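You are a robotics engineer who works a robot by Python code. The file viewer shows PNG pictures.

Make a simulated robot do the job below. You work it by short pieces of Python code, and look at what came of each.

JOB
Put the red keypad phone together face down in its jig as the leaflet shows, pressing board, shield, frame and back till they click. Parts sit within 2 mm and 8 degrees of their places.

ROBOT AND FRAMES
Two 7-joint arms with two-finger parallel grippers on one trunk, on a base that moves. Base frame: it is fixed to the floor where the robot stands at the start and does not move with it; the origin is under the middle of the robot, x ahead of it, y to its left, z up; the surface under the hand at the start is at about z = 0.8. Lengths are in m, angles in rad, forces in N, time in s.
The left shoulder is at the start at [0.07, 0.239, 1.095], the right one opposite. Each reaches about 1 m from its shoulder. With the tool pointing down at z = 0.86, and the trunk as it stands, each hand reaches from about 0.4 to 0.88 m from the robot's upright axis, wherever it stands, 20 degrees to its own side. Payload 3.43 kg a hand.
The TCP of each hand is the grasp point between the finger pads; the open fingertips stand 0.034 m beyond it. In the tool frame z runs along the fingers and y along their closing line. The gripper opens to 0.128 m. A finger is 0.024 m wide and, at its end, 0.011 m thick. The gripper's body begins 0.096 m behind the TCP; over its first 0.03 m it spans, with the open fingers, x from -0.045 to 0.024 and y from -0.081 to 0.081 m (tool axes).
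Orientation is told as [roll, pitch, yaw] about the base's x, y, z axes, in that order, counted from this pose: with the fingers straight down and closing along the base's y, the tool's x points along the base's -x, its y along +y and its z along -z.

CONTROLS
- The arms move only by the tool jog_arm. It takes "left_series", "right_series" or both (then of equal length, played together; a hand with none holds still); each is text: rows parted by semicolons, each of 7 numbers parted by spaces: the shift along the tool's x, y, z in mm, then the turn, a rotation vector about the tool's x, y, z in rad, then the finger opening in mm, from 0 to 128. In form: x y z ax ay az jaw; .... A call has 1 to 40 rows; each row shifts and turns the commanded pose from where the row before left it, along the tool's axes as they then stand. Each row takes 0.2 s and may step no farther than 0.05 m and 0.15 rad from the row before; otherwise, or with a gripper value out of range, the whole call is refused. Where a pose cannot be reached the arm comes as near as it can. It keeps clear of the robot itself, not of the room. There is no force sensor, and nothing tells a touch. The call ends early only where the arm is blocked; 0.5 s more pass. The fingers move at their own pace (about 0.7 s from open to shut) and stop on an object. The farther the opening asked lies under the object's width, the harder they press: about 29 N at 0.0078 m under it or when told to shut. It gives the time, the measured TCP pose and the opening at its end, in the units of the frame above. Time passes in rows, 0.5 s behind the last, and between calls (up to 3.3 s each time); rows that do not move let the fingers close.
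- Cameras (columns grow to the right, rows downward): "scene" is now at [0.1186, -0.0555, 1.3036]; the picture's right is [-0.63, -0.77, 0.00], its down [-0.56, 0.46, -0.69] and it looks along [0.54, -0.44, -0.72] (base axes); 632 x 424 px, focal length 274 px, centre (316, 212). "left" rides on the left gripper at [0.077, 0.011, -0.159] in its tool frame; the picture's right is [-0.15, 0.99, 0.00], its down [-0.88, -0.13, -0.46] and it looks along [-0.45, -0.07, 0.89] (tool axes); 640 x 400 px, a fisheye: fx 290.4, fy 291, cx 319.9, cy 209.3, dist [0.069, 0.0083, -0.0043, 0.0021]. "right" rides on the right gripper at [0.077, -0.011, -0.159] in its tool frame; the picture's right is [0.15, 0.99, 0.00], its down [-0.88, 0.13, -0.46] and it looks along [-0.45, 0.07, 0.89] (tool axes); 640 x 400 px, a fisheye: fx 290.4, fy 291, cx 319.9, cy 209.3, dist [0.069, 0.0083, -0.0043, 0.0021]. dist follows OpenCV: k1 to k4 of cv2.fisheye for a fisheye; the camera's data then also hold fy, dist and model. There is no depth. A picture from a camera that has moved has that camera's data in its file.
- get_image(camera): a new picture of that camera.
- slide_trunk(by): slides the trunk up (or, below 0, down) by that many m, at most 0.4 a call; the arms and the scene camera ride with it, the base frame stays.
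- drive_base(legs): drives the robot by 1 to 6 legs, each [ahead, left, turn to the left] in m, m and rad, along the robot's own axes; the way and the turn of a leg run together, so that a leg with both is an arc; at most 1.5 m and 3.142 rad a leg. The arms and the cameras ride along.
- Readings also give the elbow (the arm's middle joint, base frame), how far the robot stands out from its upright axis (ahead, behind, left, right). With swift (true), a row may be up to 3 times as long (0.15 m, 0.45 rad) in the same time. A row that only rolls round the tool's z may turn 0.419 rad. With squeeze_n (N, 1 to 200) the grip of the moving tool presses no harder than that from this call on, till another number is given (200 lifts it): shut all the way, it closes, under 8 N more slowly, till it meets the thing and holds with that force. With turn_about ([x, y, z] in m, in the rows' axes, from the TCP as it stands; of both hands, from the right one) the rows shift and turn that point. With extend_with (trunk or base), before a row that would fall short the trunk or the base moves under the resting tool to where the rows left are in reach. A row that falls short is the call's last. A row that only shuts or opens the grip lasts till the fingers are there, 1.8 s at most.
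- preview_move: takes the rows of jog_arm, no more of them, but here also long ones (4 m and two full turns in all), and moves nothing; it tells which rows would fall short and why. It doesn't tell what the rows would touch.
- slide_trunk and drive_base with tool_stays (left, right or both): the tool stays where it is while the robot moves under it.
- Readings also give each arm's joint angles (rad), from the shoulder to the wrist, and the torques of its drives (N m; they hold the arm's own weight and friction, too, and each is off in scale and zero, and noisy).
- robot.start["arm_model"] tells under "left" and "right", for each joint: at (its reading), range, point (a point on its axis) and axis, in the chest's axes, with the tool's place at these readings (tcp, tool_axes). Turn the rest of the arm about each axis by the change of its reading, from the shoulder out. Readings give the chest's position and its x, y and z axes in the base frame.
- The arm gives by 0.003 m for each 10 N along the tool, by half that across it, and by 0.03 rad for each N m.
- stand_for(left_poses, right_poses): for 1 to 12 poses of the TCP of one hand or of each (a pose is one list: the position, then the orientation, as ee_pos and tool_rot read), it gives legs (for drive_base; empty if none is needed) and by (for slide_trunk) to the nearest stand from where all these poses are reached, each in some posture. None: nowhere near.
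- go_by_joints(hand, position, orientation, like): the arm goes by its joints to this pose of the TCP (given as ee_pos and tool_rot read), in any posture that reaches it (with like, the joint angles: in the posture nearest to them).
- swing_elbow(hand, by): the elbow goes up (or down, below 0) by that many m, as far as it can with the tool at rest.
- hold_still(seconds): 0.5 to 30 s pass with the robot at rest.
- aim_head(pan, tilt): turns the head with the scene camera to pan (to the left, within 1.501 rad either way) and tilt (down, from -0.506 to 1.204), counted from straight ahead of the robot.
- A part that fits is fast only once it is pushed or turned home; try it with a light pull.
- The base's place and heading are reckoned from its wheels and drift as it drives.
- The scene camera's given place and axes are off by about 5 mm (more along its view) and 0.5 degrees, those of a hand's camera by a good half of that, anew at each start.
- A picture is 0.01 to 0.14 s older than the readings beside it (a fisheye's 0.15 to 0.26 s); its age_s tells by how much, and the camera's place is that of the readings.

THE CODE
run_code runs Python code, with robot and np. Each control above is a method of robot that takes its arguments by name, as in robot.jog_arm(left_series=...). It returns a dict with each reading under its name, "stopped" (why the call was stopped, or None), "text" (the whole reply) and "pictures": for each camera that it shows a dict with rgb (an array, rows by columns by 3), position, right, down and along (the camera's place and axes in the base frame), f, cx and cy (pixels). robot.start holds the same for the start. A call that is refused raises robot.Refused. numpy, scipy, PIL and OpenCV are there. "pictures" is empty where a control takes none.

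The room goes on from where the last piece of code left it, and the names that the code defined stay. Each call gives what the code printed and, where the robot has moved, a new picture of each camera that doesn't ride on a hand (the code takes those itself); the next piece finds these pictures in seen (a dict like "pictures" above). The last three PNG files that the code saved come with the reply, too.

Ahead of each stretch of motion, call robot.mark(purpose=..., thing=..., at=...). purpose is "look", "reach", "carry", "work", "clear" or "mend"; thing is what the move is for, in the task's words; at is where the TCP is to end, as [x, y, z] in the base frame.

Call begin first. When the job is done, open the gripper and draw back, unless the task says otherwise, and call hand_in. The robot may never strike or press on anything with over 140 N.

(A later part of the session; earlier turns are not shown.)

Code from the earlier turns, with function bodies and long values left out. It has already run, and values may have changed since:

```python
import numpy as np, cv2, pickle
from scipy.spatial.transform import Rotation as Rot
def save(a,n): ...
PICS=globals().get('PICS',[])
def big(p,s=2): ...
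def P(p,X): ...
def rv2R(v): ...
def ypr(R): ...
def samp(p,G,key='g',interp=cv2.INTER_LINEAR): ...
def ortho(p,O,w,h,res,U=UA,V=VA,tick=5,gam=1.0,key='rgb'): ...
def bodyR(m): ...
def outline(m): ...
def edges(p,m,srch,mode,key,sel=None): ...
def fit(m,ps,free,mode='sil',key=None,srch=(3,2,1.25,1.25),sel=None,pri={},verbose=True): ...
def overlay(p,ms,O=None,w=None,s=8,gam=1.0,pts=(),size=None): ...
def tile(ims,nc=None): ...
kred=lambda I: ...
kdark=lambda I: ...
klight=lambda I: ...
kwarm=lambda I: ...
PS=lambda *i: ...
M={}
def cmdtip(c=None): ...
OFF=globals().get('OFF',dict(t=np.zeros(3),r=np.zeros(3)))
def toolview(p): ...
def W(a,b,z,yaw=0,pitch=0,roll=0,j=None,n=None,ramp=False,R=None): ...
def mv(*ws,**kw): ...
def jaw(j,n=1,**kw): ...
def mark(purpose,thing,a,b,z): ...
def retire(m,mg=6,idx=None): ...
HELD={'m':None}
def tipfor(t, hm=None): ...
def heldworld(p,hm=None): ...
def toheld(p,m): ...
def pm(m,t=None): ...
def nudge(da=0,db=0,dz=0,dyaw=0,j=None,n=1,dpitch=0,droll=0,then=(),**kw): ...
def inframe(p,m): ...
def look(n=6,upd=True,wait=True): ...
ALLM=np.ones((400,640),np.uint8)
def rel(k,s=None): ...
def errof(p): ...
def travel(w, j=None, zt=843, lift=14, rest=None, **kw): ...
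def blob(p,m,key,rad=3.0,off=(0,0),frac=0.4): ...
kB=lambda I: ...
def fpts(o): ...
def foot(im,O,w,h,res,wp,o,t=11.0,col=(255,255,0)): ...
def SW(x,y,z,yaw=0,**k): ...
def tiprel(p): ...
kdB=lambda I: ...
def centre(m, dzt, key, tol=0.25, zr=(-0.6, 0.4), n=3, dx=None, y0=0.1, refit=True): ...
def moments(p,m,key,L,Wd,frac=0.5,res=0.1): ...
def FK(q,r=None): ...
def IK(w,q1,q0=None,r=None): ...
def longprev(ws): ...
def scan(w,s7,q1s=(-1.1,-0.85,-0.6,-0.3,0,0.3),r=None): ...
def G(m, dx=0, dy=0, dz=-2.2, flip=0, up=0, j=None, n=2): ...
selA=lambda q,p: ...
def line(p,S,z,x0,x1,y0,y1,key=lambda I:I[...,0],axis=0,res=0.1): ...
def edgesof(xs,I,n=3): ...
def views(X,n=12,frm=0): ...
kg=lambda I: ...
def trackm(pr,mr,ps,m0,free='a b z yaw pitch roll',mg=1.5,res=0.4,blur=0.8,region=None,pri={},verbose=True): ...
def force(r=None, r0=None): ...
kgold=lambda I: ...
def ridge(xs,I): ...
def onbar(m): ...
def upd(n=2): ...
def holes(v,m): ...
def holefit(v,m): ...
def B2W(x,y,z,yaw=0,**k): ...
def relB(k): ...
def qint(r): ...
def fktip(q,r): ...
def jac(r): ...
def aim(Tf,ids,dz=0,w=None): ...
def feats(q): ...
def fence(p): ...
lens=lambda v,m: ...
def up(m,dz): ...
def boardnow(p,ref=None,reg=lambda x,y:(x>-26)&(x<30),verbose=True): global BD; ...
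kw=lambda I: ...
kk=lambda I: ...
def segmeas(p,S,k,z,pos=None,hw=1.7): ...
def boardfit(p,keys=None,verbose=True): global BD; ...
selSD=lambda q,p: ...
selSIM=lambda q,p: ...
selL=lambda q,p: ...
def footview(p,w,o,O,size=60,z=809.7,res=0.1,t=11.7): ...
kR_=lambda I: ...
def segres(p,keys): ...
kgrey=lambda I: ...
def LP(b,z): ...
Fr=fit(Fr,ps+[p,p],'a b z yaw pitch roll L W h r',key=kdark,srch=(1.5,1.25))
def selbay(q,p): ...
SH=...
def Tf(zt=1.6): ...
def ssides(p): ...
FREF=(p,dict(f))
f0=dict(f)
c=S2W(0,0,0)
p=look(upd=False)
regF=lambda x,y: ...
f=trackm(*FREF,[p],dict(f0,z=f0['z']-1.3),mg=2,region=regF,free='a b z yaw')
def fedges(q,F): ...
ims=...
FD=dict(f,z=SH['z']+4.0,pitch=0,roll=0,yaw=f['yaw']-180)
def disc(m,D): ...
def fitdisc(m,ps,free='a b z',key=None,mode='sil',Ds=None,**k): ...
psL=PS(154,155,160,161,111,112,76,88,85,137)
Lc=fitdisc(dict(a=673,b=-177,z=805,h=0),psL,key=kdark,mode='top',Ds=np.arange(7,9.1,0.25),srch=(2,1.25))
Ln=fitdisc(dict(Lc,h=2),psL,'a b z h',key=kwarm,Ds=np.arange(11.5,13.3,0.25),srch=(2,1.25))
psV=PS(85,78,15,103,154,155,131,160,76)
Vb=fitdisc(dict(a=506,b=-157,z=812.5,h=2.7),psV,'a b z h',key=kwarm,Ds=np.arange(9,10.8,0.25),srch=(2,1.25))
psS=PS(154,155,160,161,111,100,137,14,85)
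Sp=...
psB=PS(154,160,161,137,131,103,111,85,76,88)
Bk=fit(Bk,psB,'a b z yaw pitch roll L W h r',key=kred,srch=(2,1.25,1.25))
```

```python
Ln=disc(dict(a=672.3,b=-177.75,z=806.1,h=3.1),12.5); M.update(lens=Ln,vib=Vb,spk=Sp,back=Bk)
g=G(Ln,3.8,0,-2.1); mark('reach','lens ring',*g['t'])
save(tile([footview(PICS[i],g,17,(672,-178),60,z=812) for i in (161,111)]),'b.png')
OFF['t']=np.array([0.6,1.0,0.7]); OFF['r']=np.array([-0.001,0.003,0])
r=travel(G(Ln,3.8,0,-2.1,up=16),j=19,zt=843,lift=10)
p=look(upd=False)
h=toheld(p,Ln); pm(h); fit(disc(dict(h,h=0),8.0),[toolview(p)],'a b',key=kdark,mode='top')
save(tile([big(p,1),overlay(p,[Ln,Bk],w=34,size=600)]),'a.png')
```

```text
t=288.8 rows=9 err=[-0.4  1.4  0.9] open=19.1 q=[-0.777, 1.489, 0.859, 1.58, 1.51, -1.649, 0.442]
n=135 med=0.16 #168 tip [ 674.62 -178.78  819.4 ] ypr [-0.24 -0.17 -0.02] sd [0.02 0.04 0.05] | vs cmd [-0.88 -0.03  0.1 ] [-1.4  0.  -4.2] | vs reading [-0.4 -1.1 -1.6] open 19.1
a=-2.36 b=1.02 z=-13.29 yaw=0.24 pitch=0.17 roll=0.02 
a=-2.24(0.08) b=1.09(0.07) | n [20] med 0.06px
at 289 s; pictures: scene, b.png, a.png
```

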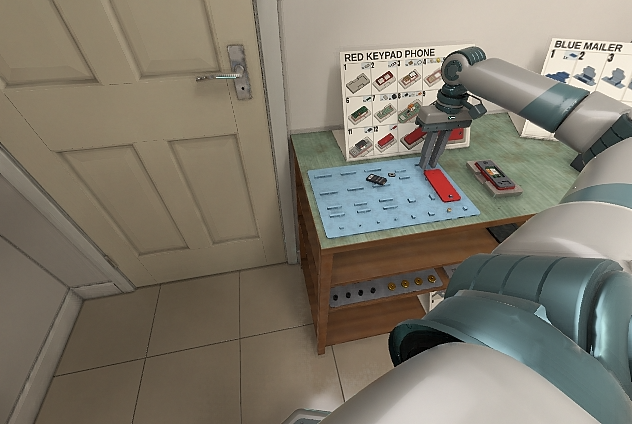

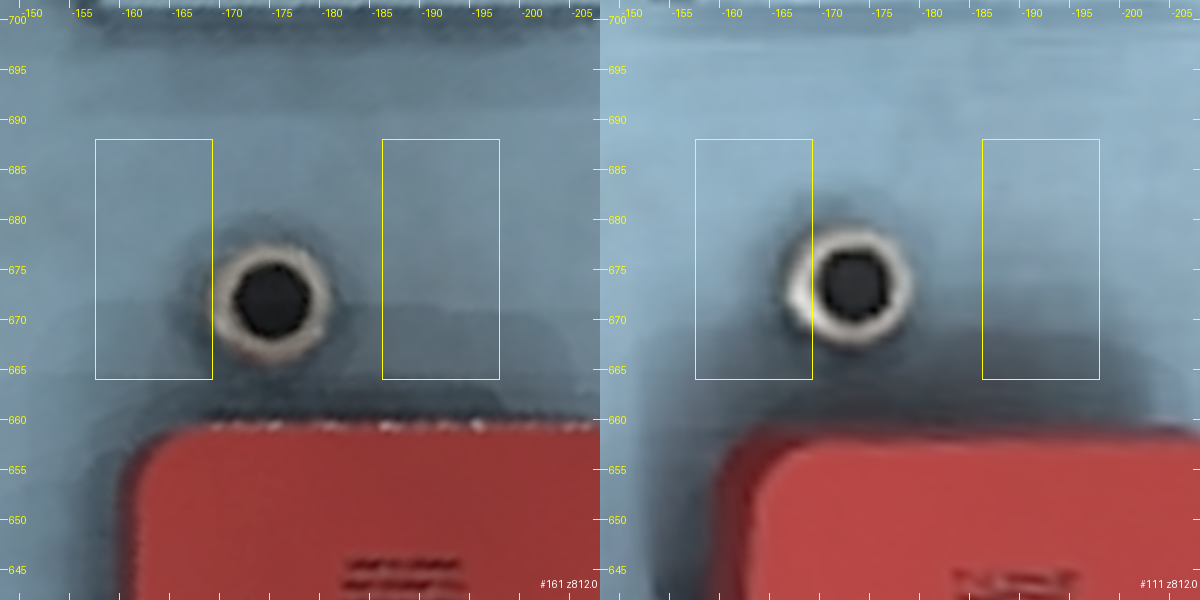

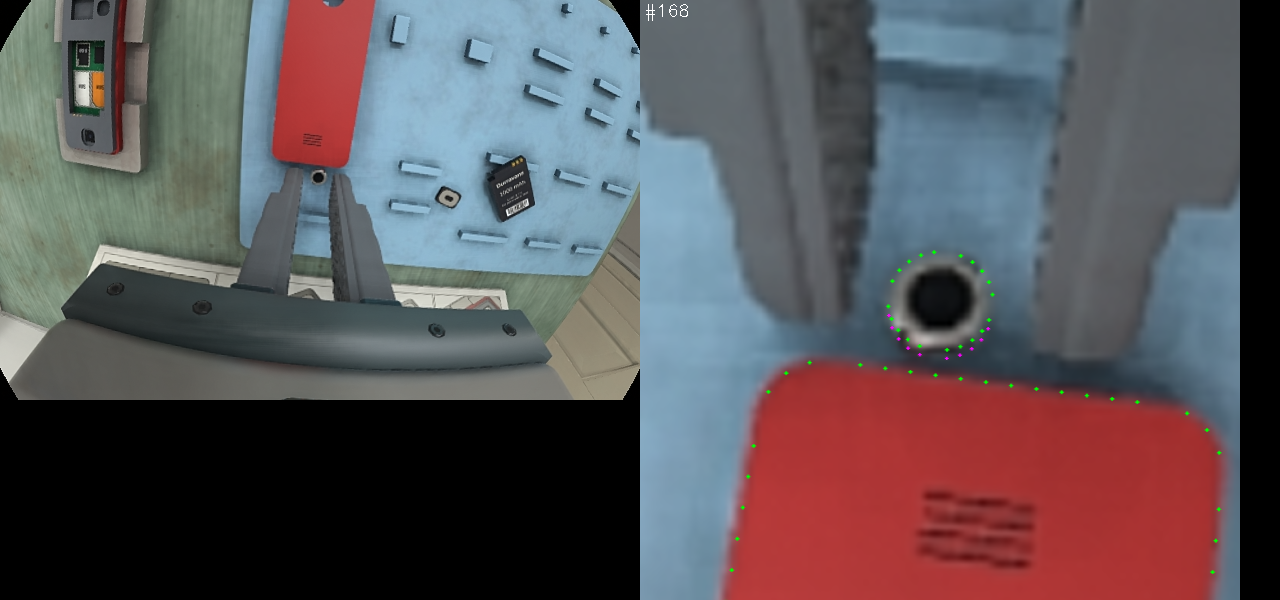

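```python
Ln=dict(Ln,a=672.38,b=-177.7)
OFF['t']=np.array([-0.5,0.2,0.25]); OFF['r']=errof(p)[1]; R=rv2R(OFF['r'])@cmdtip()[1]
mv(W(676.2,-177.8,812,R=R,n=1,j=16),W(676.2,-177.8,803.85,R=R,n=2,j=16)); p=look(upd=False)
def lensfit(v,h): 
    m=fit(disc(dict(h,h=0),8.0),[v],'a b',key=kdark,mode='top'); return dict(h,a=m['a'],b=m['b'])
h=toheld(p,Ln); pm(h); h=lensfit(toolview(p),h)
```

```text
t=290.3 rows=3 err=[0.9 0.5 0.7] open=16.1 q=[-0.791, 1.497, 0.822, 1.573, 1.518, -1.595, 0.442]
n=101 med=0.21 #169 tip [ 677.27 -176.73  803.47] ypr [-0.24 -0.09  0.02] sd [0.03 0.04 0.05] | vs cmd [ 0.57  1.27 -0.13] [-0.7  1.5 -4.1] | vs reading [-0.4  0.6 -0.7] open 16.1
a=-4.89 b=-0.99 z=2.64 yaw=0.24 pitch=0.09 roll=-0.02 
a=-4.95(0.08) b=-1.06(0.08) | n [20] med 0.09px
at 291 s; pictures: scene
```

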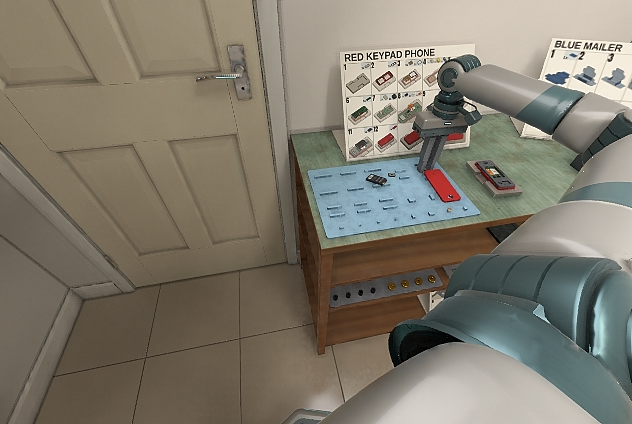

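```python
nudge(-0.3,-0.95,0.3); p=look(upd=False); h=toheld(p,Ln); pm(h); h=lensfit(toolview(p),h)
assert abs(h['b']-0.1)<0.6 and h['z']>1.9
r=jaw(0,squeeze_n=5)
p=look(upd=False); h=toheld(p,Ln); pm(h); h=lensfit(toolview(p),dict(h,b=0.1))
save(tile([overlay(toolview(q),[h],w=16,size=600,gam=0.8) for q in (PICS[-2],p)]),'a.png')
```

```text
t=291.1 rows=1 err=[1.3 1.4 0.5] open=16.1 q=[-0.791, 1.497, 0.822, 1.571, 1.518, -1.595, 0.442]
n=101 med=0.20 #170 tip [ 677.32 -176.72  803.51] ypr [-0.23 -0.1   0.01] sd [0.03 0.04 0.05] | vs cmd [ 0.92  2.23 -0.39] [-0.8  1.2 -4. ] | vs reading [-0.4  0.6 -0.7] open 16.1
a=-4.94 b=-1.00 z=2.60 yaw=0.23 pitch=0.10 roll=-0.01 
a=-4.94(0.07) b=-1.06(0.08) | n [20] med 0.08px
Traceback (most recent call last):
  File "code225", line 2, in <module>
    assert abs(h['b']-0.1)<0.6 and h['z']>1.9
           ^^^^^^^^^^^^^^^^^^^^^^^^^^^^^^^^^^
AssertionError
at 292 s; pictures: scene
```

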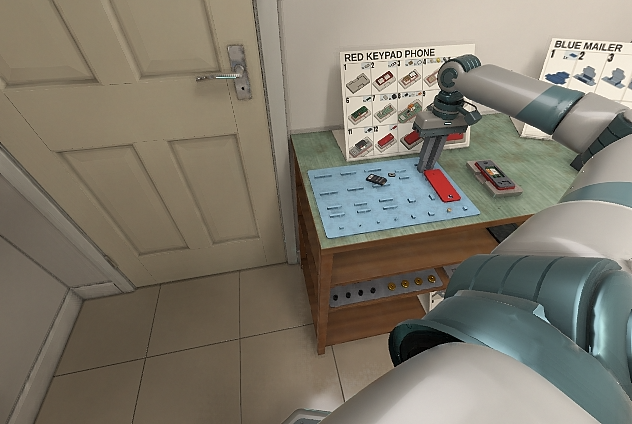

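```python
nudge(0,-0.1,0.3); p=look(upd=False); h=toheld(p,Ln); pm(h); h=lensfit(toolview(p),h)
```

```text
t=292.2 rows=1 err=[1.4 1.2 1. ] open=16.1 q=[-0.789, 1.496, 0.822, 1.569, 1.518, -1.597, 0.438]
n=102 med=0.19 #171 tip [ 677.37 -177.89  803.9 ] ypr [-0.24 -0.1   0.02] sd [0.03 0.04 0.05] | vs cmd [ 0.97  1.16 -0.3 ] [-0.6  1.2 -4.1] | vs reading [-0.4  0.  -1.4] open 16.1
a=-4.98 b=0.17 z=2.20 yaw=0.24 pitch=0.10 roll=-0.02 
a=-5.00(0.08) b=0.26(0.07) | n [20] med 0.09px
at 293 s; pictures: scene
```

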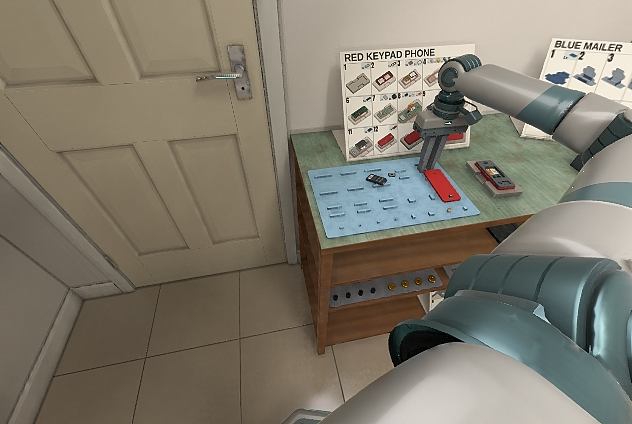

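```python
r=jaw(0,squeeze_n=5)
p=look(upd=False); h=toheld(p,Ln); pm(h); h=lensfit(toolview(p),dict(h,b=0.1))
save(tile([overlay(toolview(q),[h],w=16,size=600,gam=0.8) for q in (PICS[-2],p)]),'a.png')
```

```text
t=293.6 open=11.9 stopped=None
n=89 med=0.18 #172 tip [ 676.95 -177.91  803.8 ] ypr [-0.15 -0.02  0.05] sd [0.03 0.05 0.05] | vs cmd [ 0.55  1.14 -0.4 ] [-0.2  2.6 -2.6] | vs reading [-0.3 -0.1 -1.4] open 11.9
a=-4.56 b=0.20 z=2.30 yaw=0.15 pitch=0.02 roll=-0.05 
a=-4.87(0.08) b=0.14(0.08) | n [20] med 0.10px
at 294 s; pictures: scene, a.png
```

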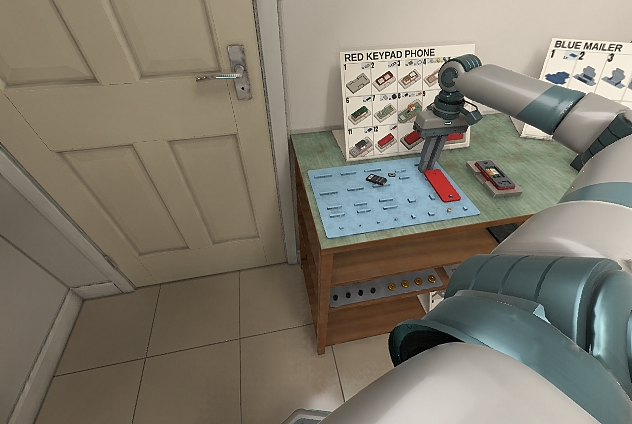

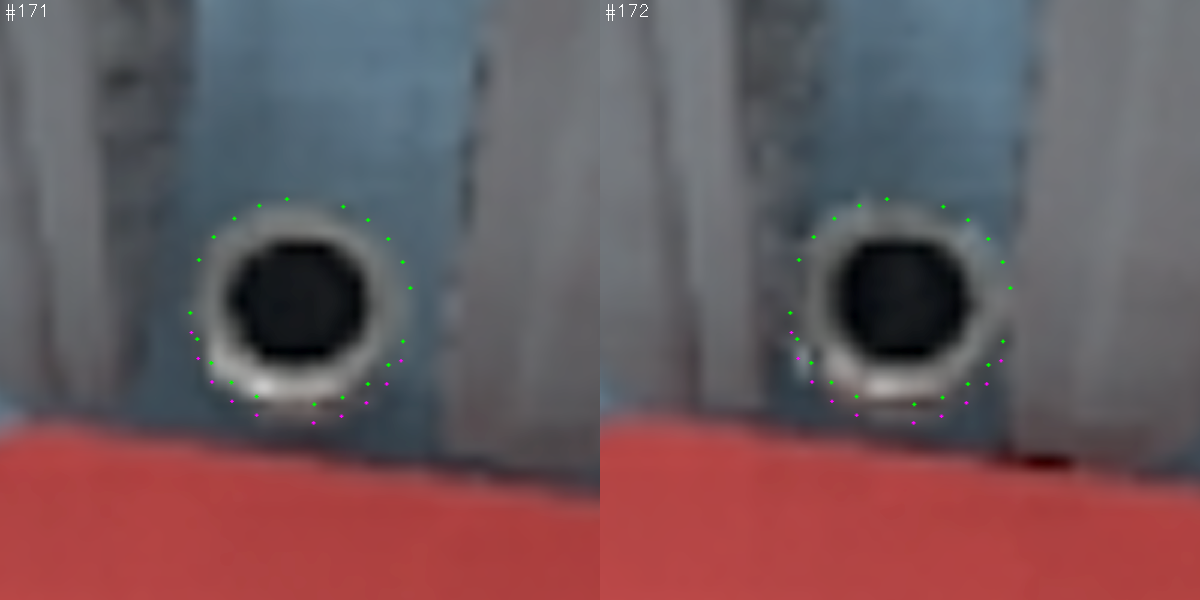

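```python
HELD['m']=dict(h,yaw=0,pitch=0,roll=0); HREF=p; retire(Ln,mg=3)
FrP=dict(a=Fr['a'],b=Fr['b'],z=Fr['z']); e_=Rot.from_matrix(bodyR(Fr)@rv2R([0,0,np.pi])).as_euler('xyz',degrees=True); FrP.update(roll=e_[0],pitch=e_[1],yaw=e_[2])
kany=lambda I:I
def edge1(p,S,ax,c,span,hw=1.6,z=0):
    v=inframe(p,S); s=np.arange(c-hw,c+hw,0.1); t=np.arange(*span,0.5)
    Gd=np.stack(np.broadcast_arrays(s[:,None],t[None,:],float(z)),-1)
    if ax==1: Gd=Gd[...,[1,0,2]]
    I=samp(v,Gd,'rgb',cv2.INTER_CUBIC).astype(float).mean(1)
    from scipy.ndimage import gaussian_filter1d as gf
    g=np.linalg.norm(gf(I,2,axis=0,order=1),axis=1); i=np.clip(g.argmax(),1,len(g)-2)
    return round(float(s[i]+0.05*(g[i-1]-g[i+1])/(g[i-1]-2*g[i]+g[i+1]-1e-9)),2),round(float(g[i]*10))
FE={'lensF':(0,54.9,(-2.5,2.5)),'lensN':(0,41.5,(-2.5,2.5)),'lensL':(1,6.7,(46,50.5)),'lensR':(1,-6.7,(46,50.5)),
 'bayN':(0,-22,(-15,15)),'bayF':(0,31.2,(-3,10)),'bayL':(1,17.2,(-20,-4)),'bayR':(1,-17.2,(-20,-4)),'bayR2':(1,-17.2,(24,29)),
 'spkF':(0,-36.4,(-13,3)),'spkN':(0,-51,(-13,3)),'spkL':(1,5.3,(-49,-39)),'spkR':(1,-15.3,(-49,-39)),
 'vibF':(0,-38.4,(12,16)),'vibN':(0,-49.2,(12,16)),'vibL':(1,19.3,(-46,-42)),'vibR':(1,8.5,(-46,-42))}
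f0P=dict(f0,yaw=f0['yaw']-180,pitch=0,roll=0)
for k,(ax,c,sp_) in FE.items():
    print(k,[edge1(PICS[i],S_,ax,c,sp_) for i,S_ in ((155,FrP),(160,FrP),(137,FrP),(103,FrP),(85,FrP),(165,f0P),(167,FD))])
print([inframe(PICS[i],S_)['C'].round().tolist() for i,S_ in ((155,FrP),(160,FrP),(137,FrP),(103,FrP),(85,FrP),(165,f0P),(167,FD))])
```

```text
lensF [(54.87, 166), (54.81, 121), (55.0, 145), (55.25, 90), (55.12, 63), (55.07, 60), (55.09, 60)]
lensN [(42.01, 94), (41.6, 73), (41.37, 82), (41.38, 42), (41.34, 95), (41.82, 64), (42.0, 69)]
lensL [(6.74, 79), (6.86, 43), (6.46, 86), (5.88, 51), (7.12, 62), (6.74, 64), (6.76, 59)]
lensR [(-6.87, 95), (-7.22, 94), (-6.85, 62), (-7.06, 140), (-6.57, 85), (-6.65, 63), (-6.6, 60)]
bayN [(-22.0, 47), (-21.9, 24), (-22.32, 53), (-21.98, 58), (-22.19, 62), (-21.99, 98), (-21.24, 72)]
bayF [(31.5, 130), (31.55, 116), (31.23, 96), (31.68, 82), (31.54, 29), (31.28, 60), (31.34, 51)]
bayL [(15.98, 97), (16.47, 56), (17.3, 60), (17.15, 47), (16.23, 59), (16.72, 69), (16.95, 72)]
bayR [(-17.37, 79), (-17.34, 11), (-17.12, 12), (-17.54, 102), (-17.31, 78), (-16.87, 78), (-16.9, 75)]
bayR2 [(-17.29, 164), (-17.61, 88), (-17.35, 50), (-17.39, 128), (-17.2, 78), (-16.55, 87), (-16.56, 67)]
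spkF [(-36.54, 142), (-36.35, 93), (-36.33, 75), (-36.53, 60), (-36.52, 33), (-36.36, 66), (-36.29, 65)]
spkN [(-51.13, 53), (-50.9, 45), (-51.46, 67), (-51.04, 93), (-51.37, 67), (-51.01, 72), (-50.92, 80)]
spkL [(5.27, 99), (5.19, 44), (5.48, 101), (4.78, 27), (5.34, 73), (5.42, 85), (5.37, 71)]
spkR [(-15.31, 125), (-15.39, 76), (-15.19, 67), (-15.64, 140), (-15.44, 110), (-15.26, 57), (-15.21, 65)]
vibF [(-38.43, 164), (-38.25, 112), (-38.55, 68), (-38.89, 61), (-38.55, 42), (-38.45, 87), (-38.25, 81)]
vibN [(-48.99, 75), (-49.05, 78), (-49.4, 60), (-49.14, 74), (-49.32, 65), (-48.96, 83), (-48.95, 111)]
vibL [(19.41, 91), (19.23, 69), (19.36, 67), (19.23, 46), (19.24, 89), (19.07, 70), (19.37, 112)]
vibR [(8.57, 103), (8.65, 56), (8.79, 53), (8.35, 79), (8.69, 100), (8.72, 46), (8.7, 58)]
[[-63.0, -39.0, 172.0], [-76.0, -7.0, 195.0], [19.0, -127.0, 163.0], [60.0, 101.0, 233.0], [120.0, -26.0, 174.0], [-80.0, -10.0, 183.0], [-74.0, -7.0, 191.0]]
at 294 s; pictures: none, as the robot has not moved
```

```python
FV={'lensF':55.0,'lensL':6.78,'lensR':-6.78,'bayN':-22.05,'bayF':31.3,'spkF':-36.45,'spkN':-51.1,'spkL':5.33,'spkR':-15.33,'vibF':-38.45,'vibN':-49.1,'vibL':19.3,'vibR':8.62}
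def F2W(x,y,z,yaw=0,**k):
    c=np.array([FD['a'],FD['b'],FD['z']])+bodyR(FD)@np.array([x,y,z]); return dict(a=c[0],b=c[1],z=c[2],yaw=FD['yaw']+yaw,**k)
def relF(k): return rel(k,FD)
def frameres(p,keys):
    return {k:round(edge1(p,FD,FE[k][0],FV[k],FE[k][2],hw=1.2)[0]-FV[k],2) for k in keys}
c=F2W(0.15,0.05,0); FD=dict(FD,a=c['a'],b=c['b']); print(frameres(PICS[167],FV))
def Tf(zt=1.0): return tipfor(F2W(48.25,0,zt+HELD['m']['z'],0))
x,R=Tf(); print(x,ypr(R)); mark('carry','lens ring',*x)
e=[errof(PICS[i]) for i in (87,88,134,135,164,167)]; OFF['t']=np.mean([q[0] for q in e],0); OFF['r']=np.mean([q[1] for q in e],0); print(OFF)
r=travel(W(*(x+[0,0,4]),R=R),zt=843,lift=22)
p=look(upd=False); hh=lensfit(toolview(p),HELD['m']); relF(heldworld(p,hh))
print(frameres(p,[k for k in FV if k[0]!='l']))
save(tile([ortho(inframe(p,FD),np.array([0,0,0.0]),62,132,0.12,tick=2,gam=0.75)]),'a.png')
```

```text
{'lensF': -0.08, 'lensL': -0.06, 'lensR': 0.14, 'bayN': 0.6, 'bayF': -0.11, 'spkF': 0.01, 'spkN': 0.03, 'spkL': -0.01, 'spkR': 0.08, 'vibF': 0.05, 'vibN': 0.0, 'vibL': 0.03, 'vibR': 0.02}
[ 659.34811521 -355.55164722  823.281486  ] [-3.21890587  0.          0.        ]
{'t': array([0.53872115, 0.42896464, 0.26401203]), 'r': array([0.00001631, 0.00309118, 0.00094059])}
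t=296.2 rows=8 err=[1.5 2.2 0.9] open=11.9 q=[-0.7, 1.388, 0.99, 1.18, 1.332, -1.766, -0.01]
n=233 med=0.07 #173 tip [ 660.02 -354.8   826.88] ypr [-3.06 -0.2  -0.09] sd [0.02 0.03 0.03] | vs cmd [ 1.21  1.18 -0.14] [-1.7 -0.2  3.7] | vs reading [-0.4  0.  -1. ] open 11.9
a=-4.84(0.08) b=0.16(0.08) | n [20] med 0.11px
in shell frame [48.89  0.8   6.88] yaw 0.16 pitch -0.2 roll -0.09
{'bayN': -0.01, 'bayF': -0.81, 'spkF': -0.03, 'spkN': 0.07, 'spkL': 0.06, 'spkR': 0.14, 'vibF': 0.11, 'vibN': 0.04, 'vibL': -0.03, 'vibR': 0.28}
at 297 s; pictures: scene, a.png
```

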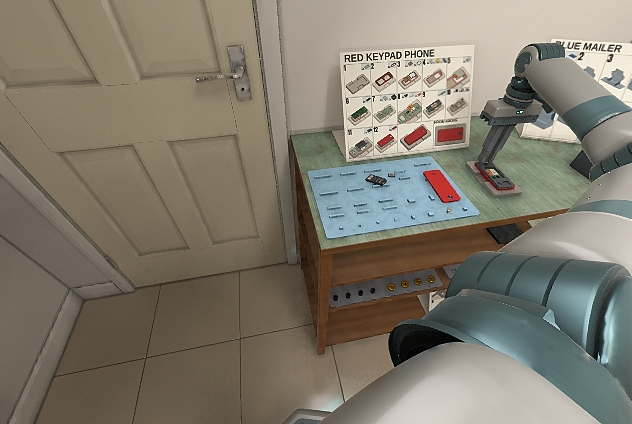

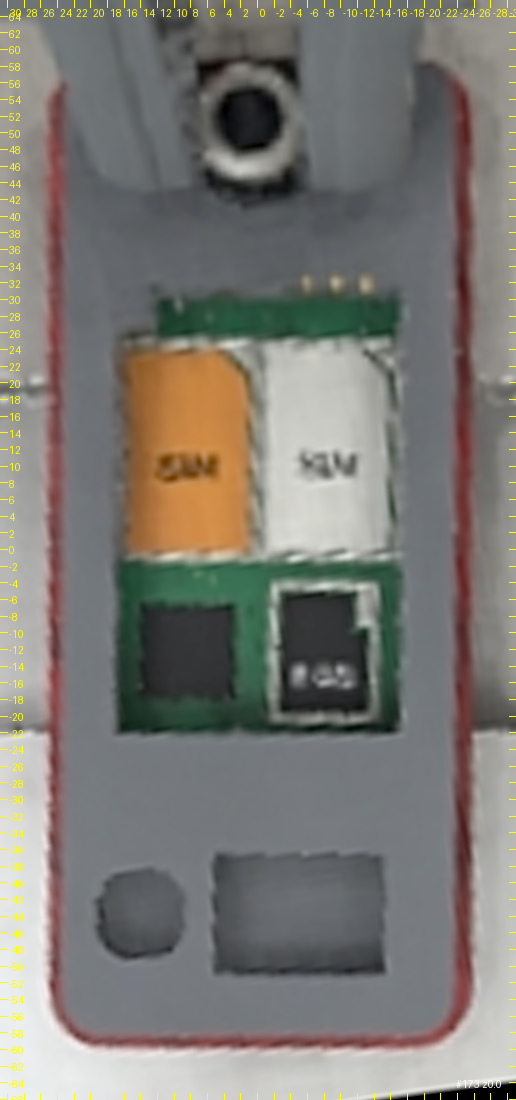

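```python
HELD['m']=dict(HELD['m'],a=-4.85,b=0.15); c=F2W(0.03,0.07,0); FD=dict(FD,a=c['a'],b=c['b'])
ids=[173]; e=errof(p); OFF['t']=e[0]*0.75+0.25*OFF['t']; OFF['r']=e[1]
x,R=Tf(1.15); mv(W(*x,R=rv2R(OFF['r'])@cmdtip()[1])); p=look(upd=False); relF(heldworld(p)); ids.append(p['idx'])
```

```text
t=297.3 rows=1 err=[2.4 1.5 2. ] open=11.9 q=[-0.702, 1.382, 0.984, 1.185, 1.33, -1.759, -0.009]
n=226 med=0.07 #174 tip [ 659.82 -355.04  823.26] ypr [-3.08 -0.21 -0.09] sd [0.02 0.03 0.03] | vs cmd [ 1.49  1.44 -0.21] [-1.8 -0.5  3.4] | vs reading [-0.5 -0.2 -1.8] open 11.9
in shell frame [48.67  0.47  3.26] yaw 0.14 pitch -0.21 roll -0.09
at 298 s; pictures: scene
```

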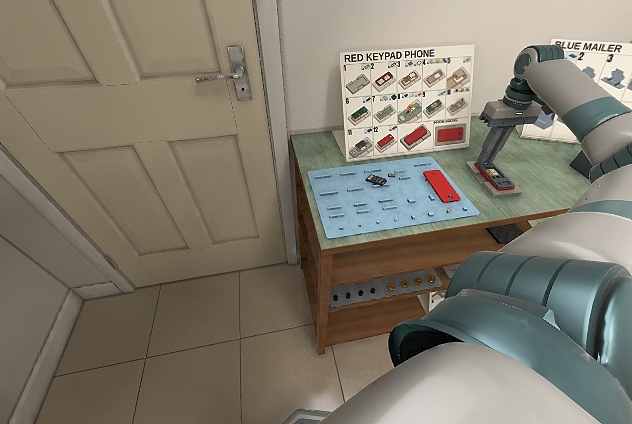

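```python
nudge(-0.42,-0.45,0.15); p=look(upd=False); relF(heldworld(p)); ids.append(p['idx'])
```

```text
t=298.3 rows=1 err=[2.6 1.6 2.4] open=11.9 q=[-0.702, 1.382, 0.986, 1.185, 1.328, -1.761, -0.009]
n=232 med=0.08 #175 tip [ 659.19 -355.06  823.74] ypr [-3.08 -0.23 -0.11] sd [0.02 0.03 0.03] | vs cmd [1.29 1.87 0.12] [-2.1 -0.7  3.4] | vs reading [ 0.6  0.9 -0.9] open 11.9
in shell frame [48.04  0.41  3.74] yaw 0.14 pitch -0.23 roll -0.11
at 299 s; pictures: scene
```

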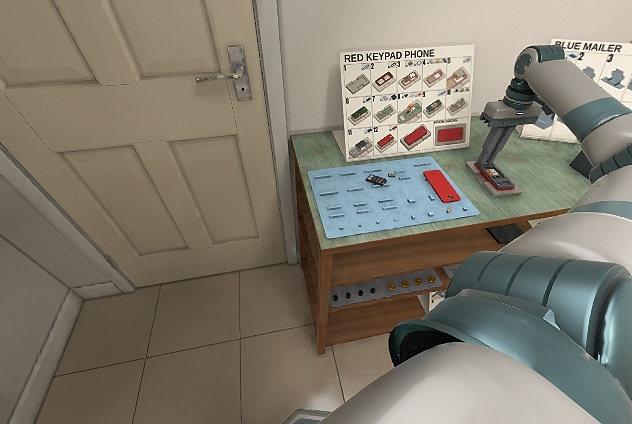

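```python
mark('clear','lens ring',659.2,-355.1,823.7)
jaw(18); hm=HELD['m']; HELD['m']=None
p=look(upd=False)
for z in (0.5,1.5,3.0):
    l=lensfit(dict(p,mask=ALLM),F2W(48.25,0,z)); relF(l)
save(tile([ortho(inframe(q,FD),np.array([48,0,1.0]),26,26,0.045,tick=2,gam=0.75) for q in (p,PICS[167])]),'a.png')
```

```text
t=299.1 open=18.0 stopped=None
n=230 med=0.08 #176 tip [ 658.94 -355.35  823.58] ypr [-3.08 -0.14 -0.08] sd [0.02 0.03 0.03] | vs cmd [ 1.03  1.59 -0.04] [-1.5  0.7  3.3] | vs reading [ 0.1  0.8 -1.4] open 18.0
a=654.76(0.10) b=-354.84(0.08) | n [20] med 0.17px
in shell frame [48.47  0.24  0.5 ] yaw 0.0 pitch 0 roll 0
a=654.37(0.11) b=-354.87(0.09) | n [20] med 0.21px
in shell frame [48.08  0.2   1.5 ] yaw 0.0 pitch 0 roll 0
a=653.74(0.11) b=-354.88(0.09) | n [20] med 0.22px
in shell frame [47.45  0.15  3.  ] yaw 0.0 pitch 0 roll 0
at 300 s; pictures: scene, a.png
```

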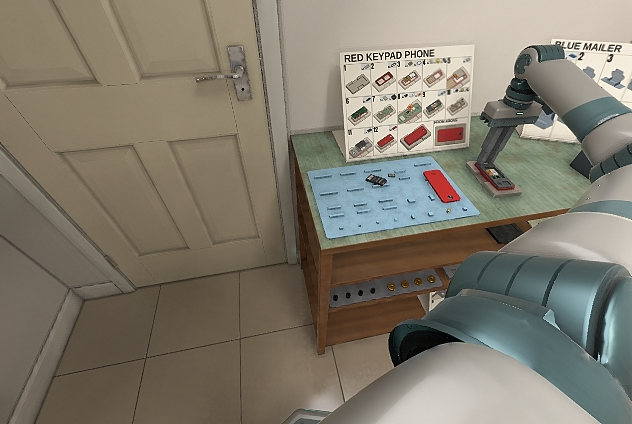

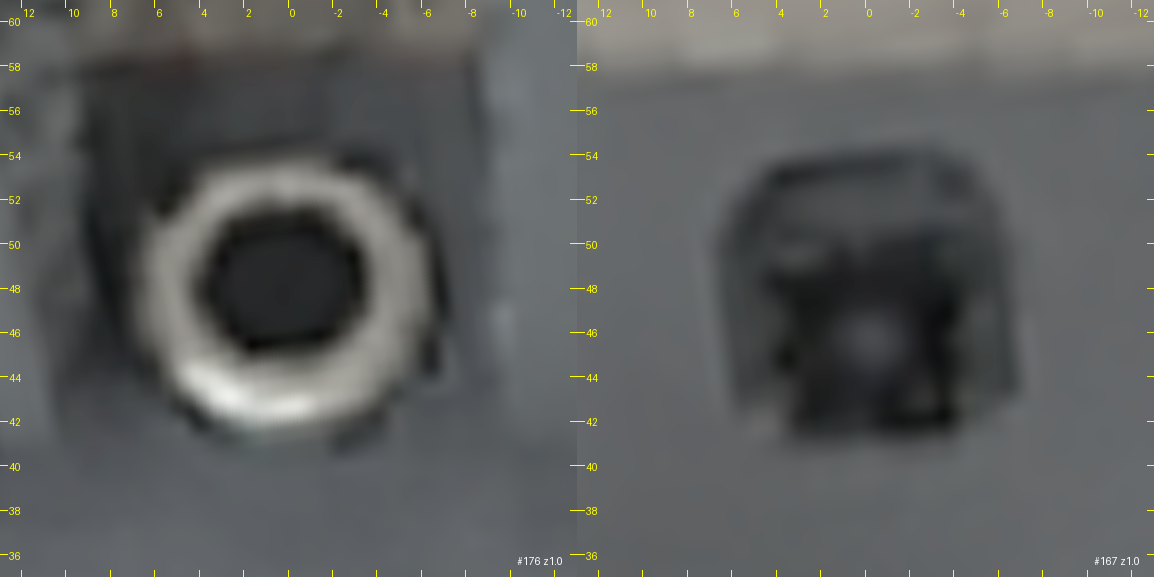

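```python
Vc=fitdisc(dict(a=506.8,b=-156.8,z=812.6,h=0),PS(85,78,154,155,131,76),key=lambda I:I[...,2],mode='top',Ds=np.arange(5,7.6,0.25),srch=(1.5,1.25))
Vb=disc(dict(Vb,z=812.7,h=2.8),10); M['vib']=Vb
g=G(Vb,1.0,0,-2.3); mark('reach','vibrator',*g['t'])
OFF['t']=np.array([0.6,1.0,0.8]); OFF['r']=np.array([-0.002,0.003,0])
r=travel(G(Vb,1.0,0,-2.3,up=10),j=17,zt=841,lift=10)
p=look(upd=False)
h=toheld(p,Vb); pm(h); fit(h,[toolview(p)],'a b',key=kwarm); fit(disc(dict(h,h=0),Vc['L']),[toolview(p)],'a b',key=lambda I:I[...,2],mode='top')
save(tile([big(p,1),overlay(p,[Vb],w=24,size=600)]),'a.png')
```

```text
D=5.0 h=0.00 res 0.24 a=506.66 b=-156.75 z=812.68 yaw=0.00 pitch=0.00 roll=0.00 
t=302.2 rows=10 err=[0.1 1.7 1.6] open=17.4 q=[-0.862, 1.122, 1.159, 2.136, 1.449, -1.923, 0.648]
n=205 med=0.13 #177 tip [ 507.76 -155.41  819.66] ypr [-0.09  0.07  0.1 ] sd [0.03 0.04 0.04] | vs cmd [0.56 2.36 0.06] [-0.2  4.2 -1.6] | vs reading [ 0.   0.6 -1. ] open 17.4
a=-0.95 b=-1.38 z=-6.96 yaw=0.09 pitch=-0.07 roll=-0.10 
a=-0.70(0.15) b=-1.36(0.16) | n [20] med 0.43px
a=-0.94(0.10) b=-1.42(0.10) | n [20] med 0.25px
at 303 s; pictures: scene, a.png
```

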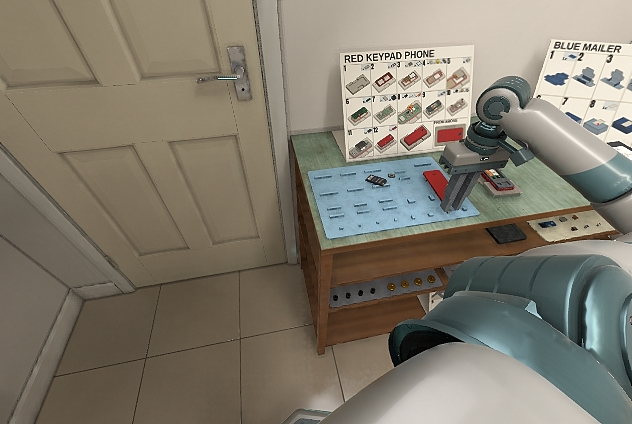

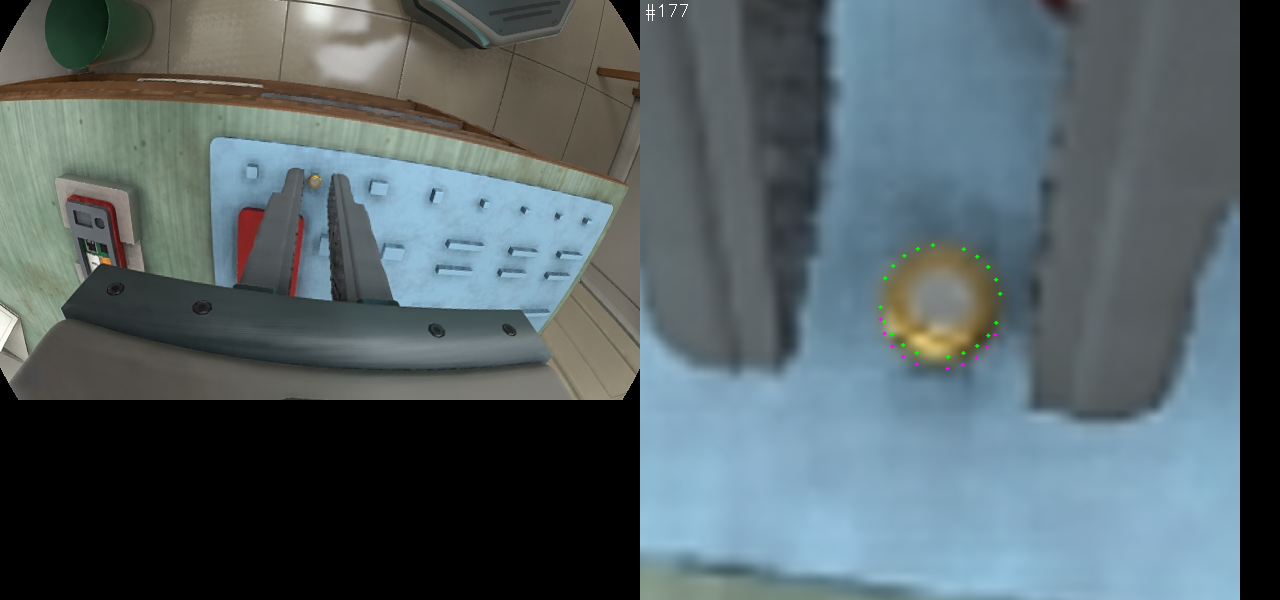

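```python
def vibfit(v,h):
    c=blob(v,dict(h,yaw=0),lambda I:I[...,2]-0.5*I[...,0],rad=3.6,frac=0.5); print('centre',c.round(2)); return dict(h,a=c[0],b=c[1])
vv=vibfit(p,Vb); Vb=dict(Vb,a=(Vb['a']+vv['a'])/2,b=(Vb['b']+vv['b'])/2)
OFF['t']=np.array([0.6,1.85,0.2]); OFF['r']=errof(p)[1]; R=rv2R(OFF['r'])@cmdtip()[1]
mv(W(507.8,Vb['b']-0.1,814.5,R=R,n=1,j=14),W(507.8,Vb['b']-0.1,810.3,R=R,n=1,j=14)); p=look(upd=False)
h=toheld(p,Vb); pm(h); h=vibfit(toolview(p),h)
```

```text
centre [ 506.94 -156.85  812.7 ]
t=303.6 rows=2 err=[0.4 0.4 2. ] open=13.4 q=[-0.864, 1.11, 1.14, 2.129, 1.433, -1.908, 0.634]
n=179 med=0.14 #178 tip [ 507.56 -158.15  810.45] ypr [-0.09  0.15  0.16] sd [0.02 0.03 0.04] | vs cmd [0.36 0.61 0.35] [ 0.8  5.7 -1.6] | vs reading [-0.3 -0.1 -1.2] open 13.4
a=-0.70 b=1.35 z=2.24 yaw=0.09 pitch=-0.15 roll=-0.16 
centre [-0.77  1.26  2.24]
at 304 s; pictures: scene
```

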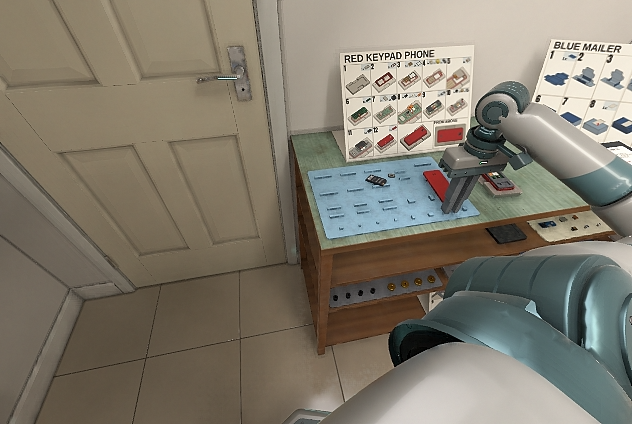

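```python
nudge(0,0.9,-0.15); p=look(upd=False); h=toheld(p,Vb); pm(h); h=vibfit(toolview(p),h)
```

```text
t=304.5 rows=1 err=[-0.2  0.7  1.9] open=13.4 q=[-0.864, 1.11, 1.14, 2.133, 1.433, -1.906, 0.635]
n=173 med=0.12 #179 tip [ 506.9  -157.08  810.16] ypr [-0.09  0.15  0.16] sd [0.02 0.04 0.04] | vs cmd [-0.3   0.78  0.21] [ 0.7  5.7 -1.6] | vs reading [-0.4 -0.3 -1.3] open 13.4
a=-0.03 b=0.28 z=2.54 yaw=0.09 pitch=-0.15 roll=-0.16 
centre [-0.1   0.4   2.54]
at 305 s; pictures: scene
```

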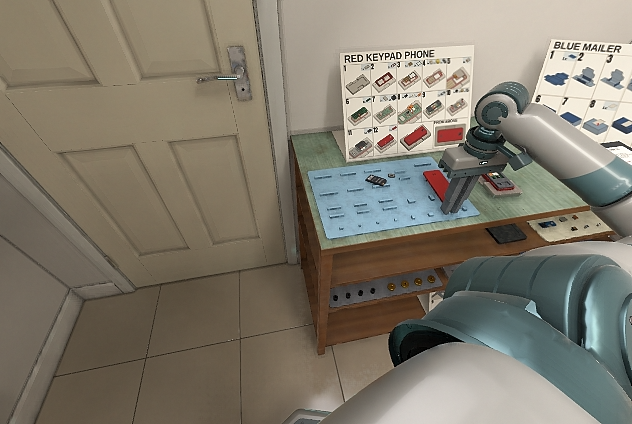

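```python
r=jaw(0,squeeze_n=4)
p=look(upd=False); h=toheld(p,Vb); pm(h); h=vibfit(toolview(p),dict(h,b=0.1))
save(tile([overlay(toolview(q),[h],w=14,size=600,gam=0.8) for q in (PICS[-2],p)]),'a.png')
```

```text
t=306.0 open=8.8 stopped=None
n=179 med=0.13 #180 tip [ 507.1  -157.24  809.91] ypr [-0.1  -0.05  0.14] sd [0.02 0.04 0.04] | vs cmd [-0.1   0.62 -0.04] [ 0.4  2.1 -1.8] | vs reading [ 0.2  0.5 -1.3] open 8.8
a=-0.23 b=0.43 z=2.78 yaw=0.10 pitch=0.05 roll=-0.14 
centre [0.03 0.12 2.78]
at 307 s; pictures: scene, a.png
```

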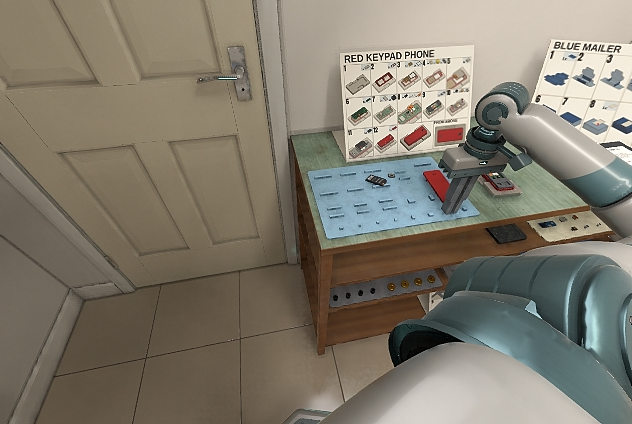

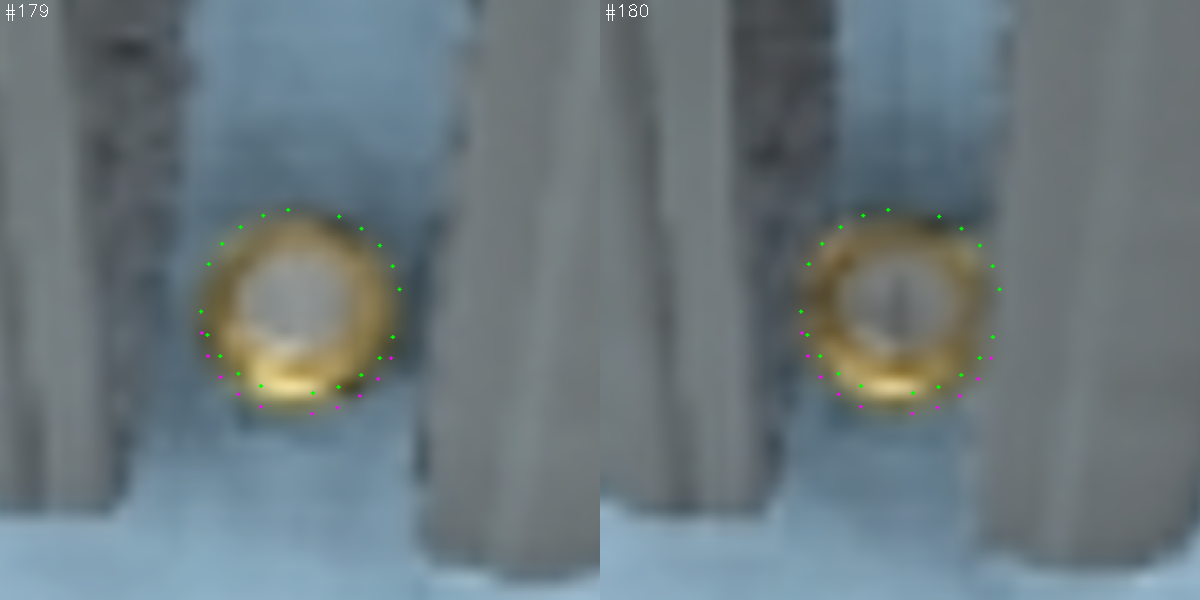

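```python
HELD['m']=dict(h,a=0.0,b=0.1,z=2.7,yaw=0,pitch=0,roll=0); HREF=p; retire(Vb,mg=3)
def Tf(zt=1.0): return tipfor(F2W(-43.8,13.96,zt+HELD['m']['z'],0))
x,R=Tf(); print(x,ypr(R)); mark('carry','vibrator',*x)
e=[errof(PICS[i]) for i in (58,59,60,141,142,144)]; OFF['t']=np.mean([q[0] for q in e],0); OFF['r']=np.mean([q[1] for q in e],0); print(OFF)
r=travel(W(*(x+[0,0,3.5]),R=R),zt=839,lift=16)
p=look(upd=False); hh=vibfit(toolview(p),HELD['m']); relF(heldworld(p,hh))
print(frameres(p,['spkF','spkN','spkR','bayN','bayF','vibN']))
l=lensfit(dict(p,mask=ALLM),F2W(48.1,0.2,1.5)); relF(l)
save(tile([ortho(inframe(p,FD),np.array([0,0,0.0]),62,132,0.12,tick=2,gam=0.75)]),'a.png')
```

```text
[ 563.40405372 -336.06609399  823.281486  ] [-3.21890587  0.          0.        ]
{'t': array([ 0.6820277 , -0.05516442,  0.55066581]), 'r': array([-0.0015607 ,  0.00542334,  0.00035517])}
t=308.9 rows=9 err=[4.5 1.1 3.7] open=8.8 q=[-0.89, 1.157, 1.293, 1.566, 1.3, -1.909, 0.117]
n=257 med=0.08 #181 tip [ 566.14 -334.67  827.84] ypr [-3.14 -0.34  0.13] sd [0.02 0.03 0.03] | vs cmd [3.41 1.34 1.6 ] [ 0.3 -0.6  1.8] | vs reading [-0.8 -0.1 -1.9] open 8.8
centre [0.08 0.05 2.7 ]
in shell frame [-41.09  15.46   8.25] yaw 0.08 pitch -0.34 roll 0.13
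{'spkF': -0.14, 'spkN': -0.14, 'spkR': 0.27, 'bayN': 0.0, 'bayF': -0.65, 'vibN': -0.19}
a=654.39(10.00) b=-354.86(10.00) | n [0] med 0.00px
in shell frame [48.1  0.2  1.5] yaw 0.0 pitch 0 roll 0
at 309 s; pictures: scene, a.png
```

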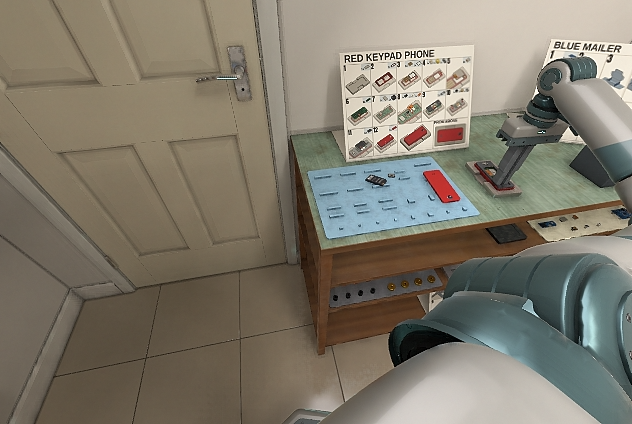

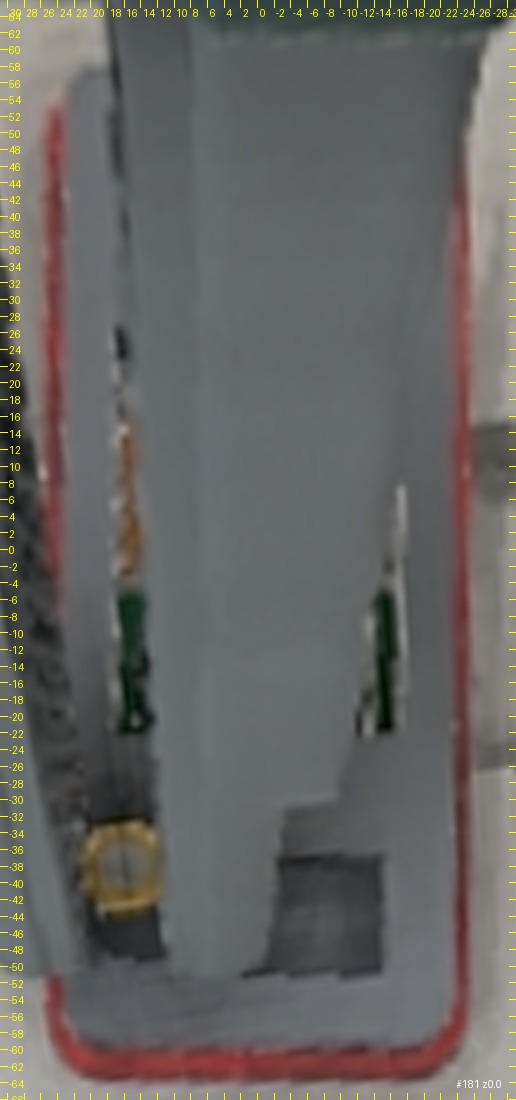

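```python
FD0=dict(FD); c=F2W(-0.14,0.08,0); FD=dict(FD,a=c['a'],b=c['b'])
OFF['t']=np.array([1.6,0.7,0.9]); OFF['r']=errof(p)[1]
x,R=Tf(1.3); mv(W(*x,R=rv2R(OFF['r'])@cmdtip()[1])); p=look(upd=False); relF(heldworld(p)); ids=[p['idx']]; print(frameres(p,['spkF','spkN','spkR']))
```

```text
t=310.1 rows=1 err=[3.  1.7 3.2] open=8.8 q=[-0.89, 1.15, 1.288, 1.567, 1.297, -1.902, 0.115]
n=258 med=0.07 #182 tip [ 564.92 -335.62  823.97] ypr [-3.16 -0.32  0.12] sd [0.02 0.03 0.03] | vs cmd [3.25 1.06 1.29] [ 0.2 -0.3  1.3] | vs reading [ 0.6 -0.  -1.8] open 8.8
in shell frame [-42.19  14.41   4.39] yaw 0.06 pitch -0.32 roll 0.12
{'spkF': 0.13, 'spkN': -0.1, 'spkR': 0.25}
at 311 s; pictures: scene
```

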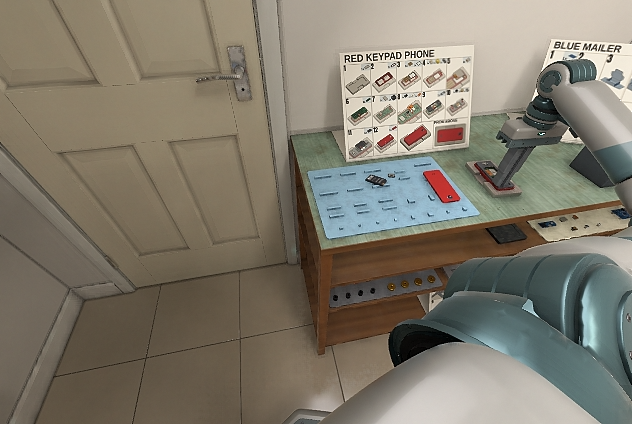

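```python
nudge(-1.6,-0.28,-0.6); p=look(upd=False); relF(heldworld(p)); ids.append(p['idx']); print(frameres(p,['spkF','spkN','spkR']))
```

```text
t=311.4 rows=1 err=[2.3 1.1 1.7] open=8.8 q=[-0.89, 1.145, 1.288, 1.576, 1.293, -1.902, 0.115]
n=253 med=0.08 #183 tip [ 562.51 -335.43  822.65] ypr [-3.14 -0.34  0.11] sd [0.02 0.03 0.03] | vs cmd [2.44 1.53 0.57] [-0.  -0.7  1.7] | vs reading [ 0.1  0.6 -1.2] open 8.8
in shell frame [-44.6   14.46   3.07] yaw 0.08 pitch -0.34 roll 0.11
{'spkF': -0.01, 'spkN': -0.19, 'spkR': 0.22}
at 312 s; pictures: scene
```

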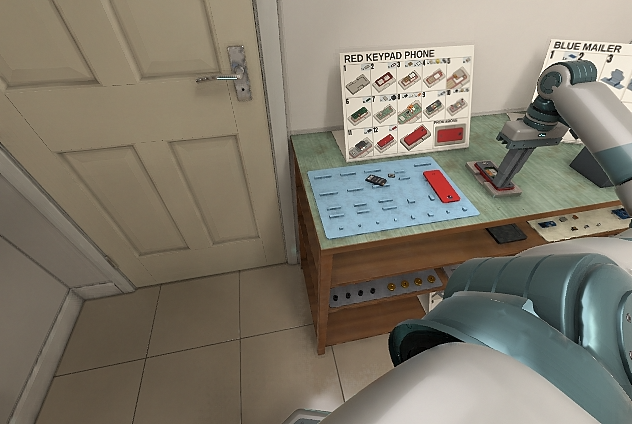

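```python
nudge(0.5,-0.25,0.45); p=look(upd=False); relF(heldworld(p)); ids.append(p['idx']); print(frameres(p,['spkF','spkN','spkR']))
```

```text
t=312.2 rows=1 err=[1.5 1.3 1.3] open=8.8 q=[-0.89, 1.143, 1.288, 1.576, 1.293, -1.902, 0.115]
n=259 med=0.08 #184 tip [ 562.49 -335.44  822.64] ypr [-3.14 -0.33  0.11] sd [0.02 0.03 0.03] | vs cmd [1.92 1.77 0.11] [ 0.  -0.5  1.7] | vs reading [ 0.1  0.6 -1.3] open 8.8
in shell frame [-44.63  14.45   3.06] yaw 0.08 pitch -0.33 roll 0.11
{'spkF': -0.07, 'spkN': -0.21, 'spkR': 0.23}
at 313 s; pictures: scene
```

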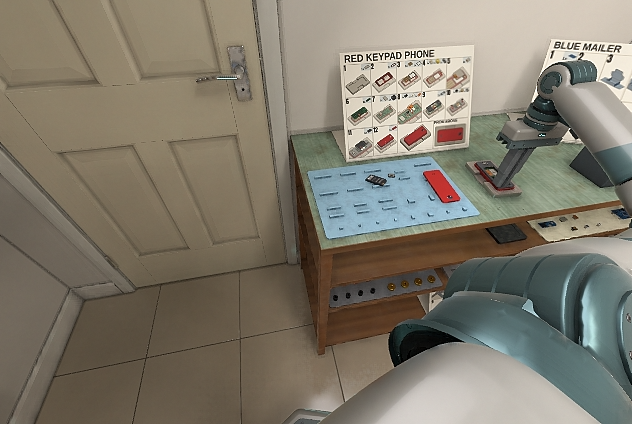

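```python
nudge(0.05,-0.05,0.25); p=look(upd=False); relF(heldworld(p)); ids.append(p['idx']); print(frameres(p,['spkF','spkN','spkR']))
```

```text
t=313.0 rows=1 err=[1.5 1.4 1. ] open=8.8 q=[-0.89, 1.143, 1.288, 1.576, 1.295, -1.902, 0.115]
n=247 med=0.08 #185 tip [ 562.48 -335.44  822.63] ypr [-3.15 -0.33  0.11] sd [0.02 0.03 0.03] | vs cmd [ 1.86  1.82 -0.15] [-0.  -0.5  1.6] | vs reading [ 0.1  0.6 -1.3] open 8.8
in shell frame [-44.63  14.45   3.05] yaw 0.07 pitch -0.33 roll 0.11
{'spkF': 0.0, 'spkN': -0.23, 'spkR': 0.24}
at 314 s; pictures: scene
```

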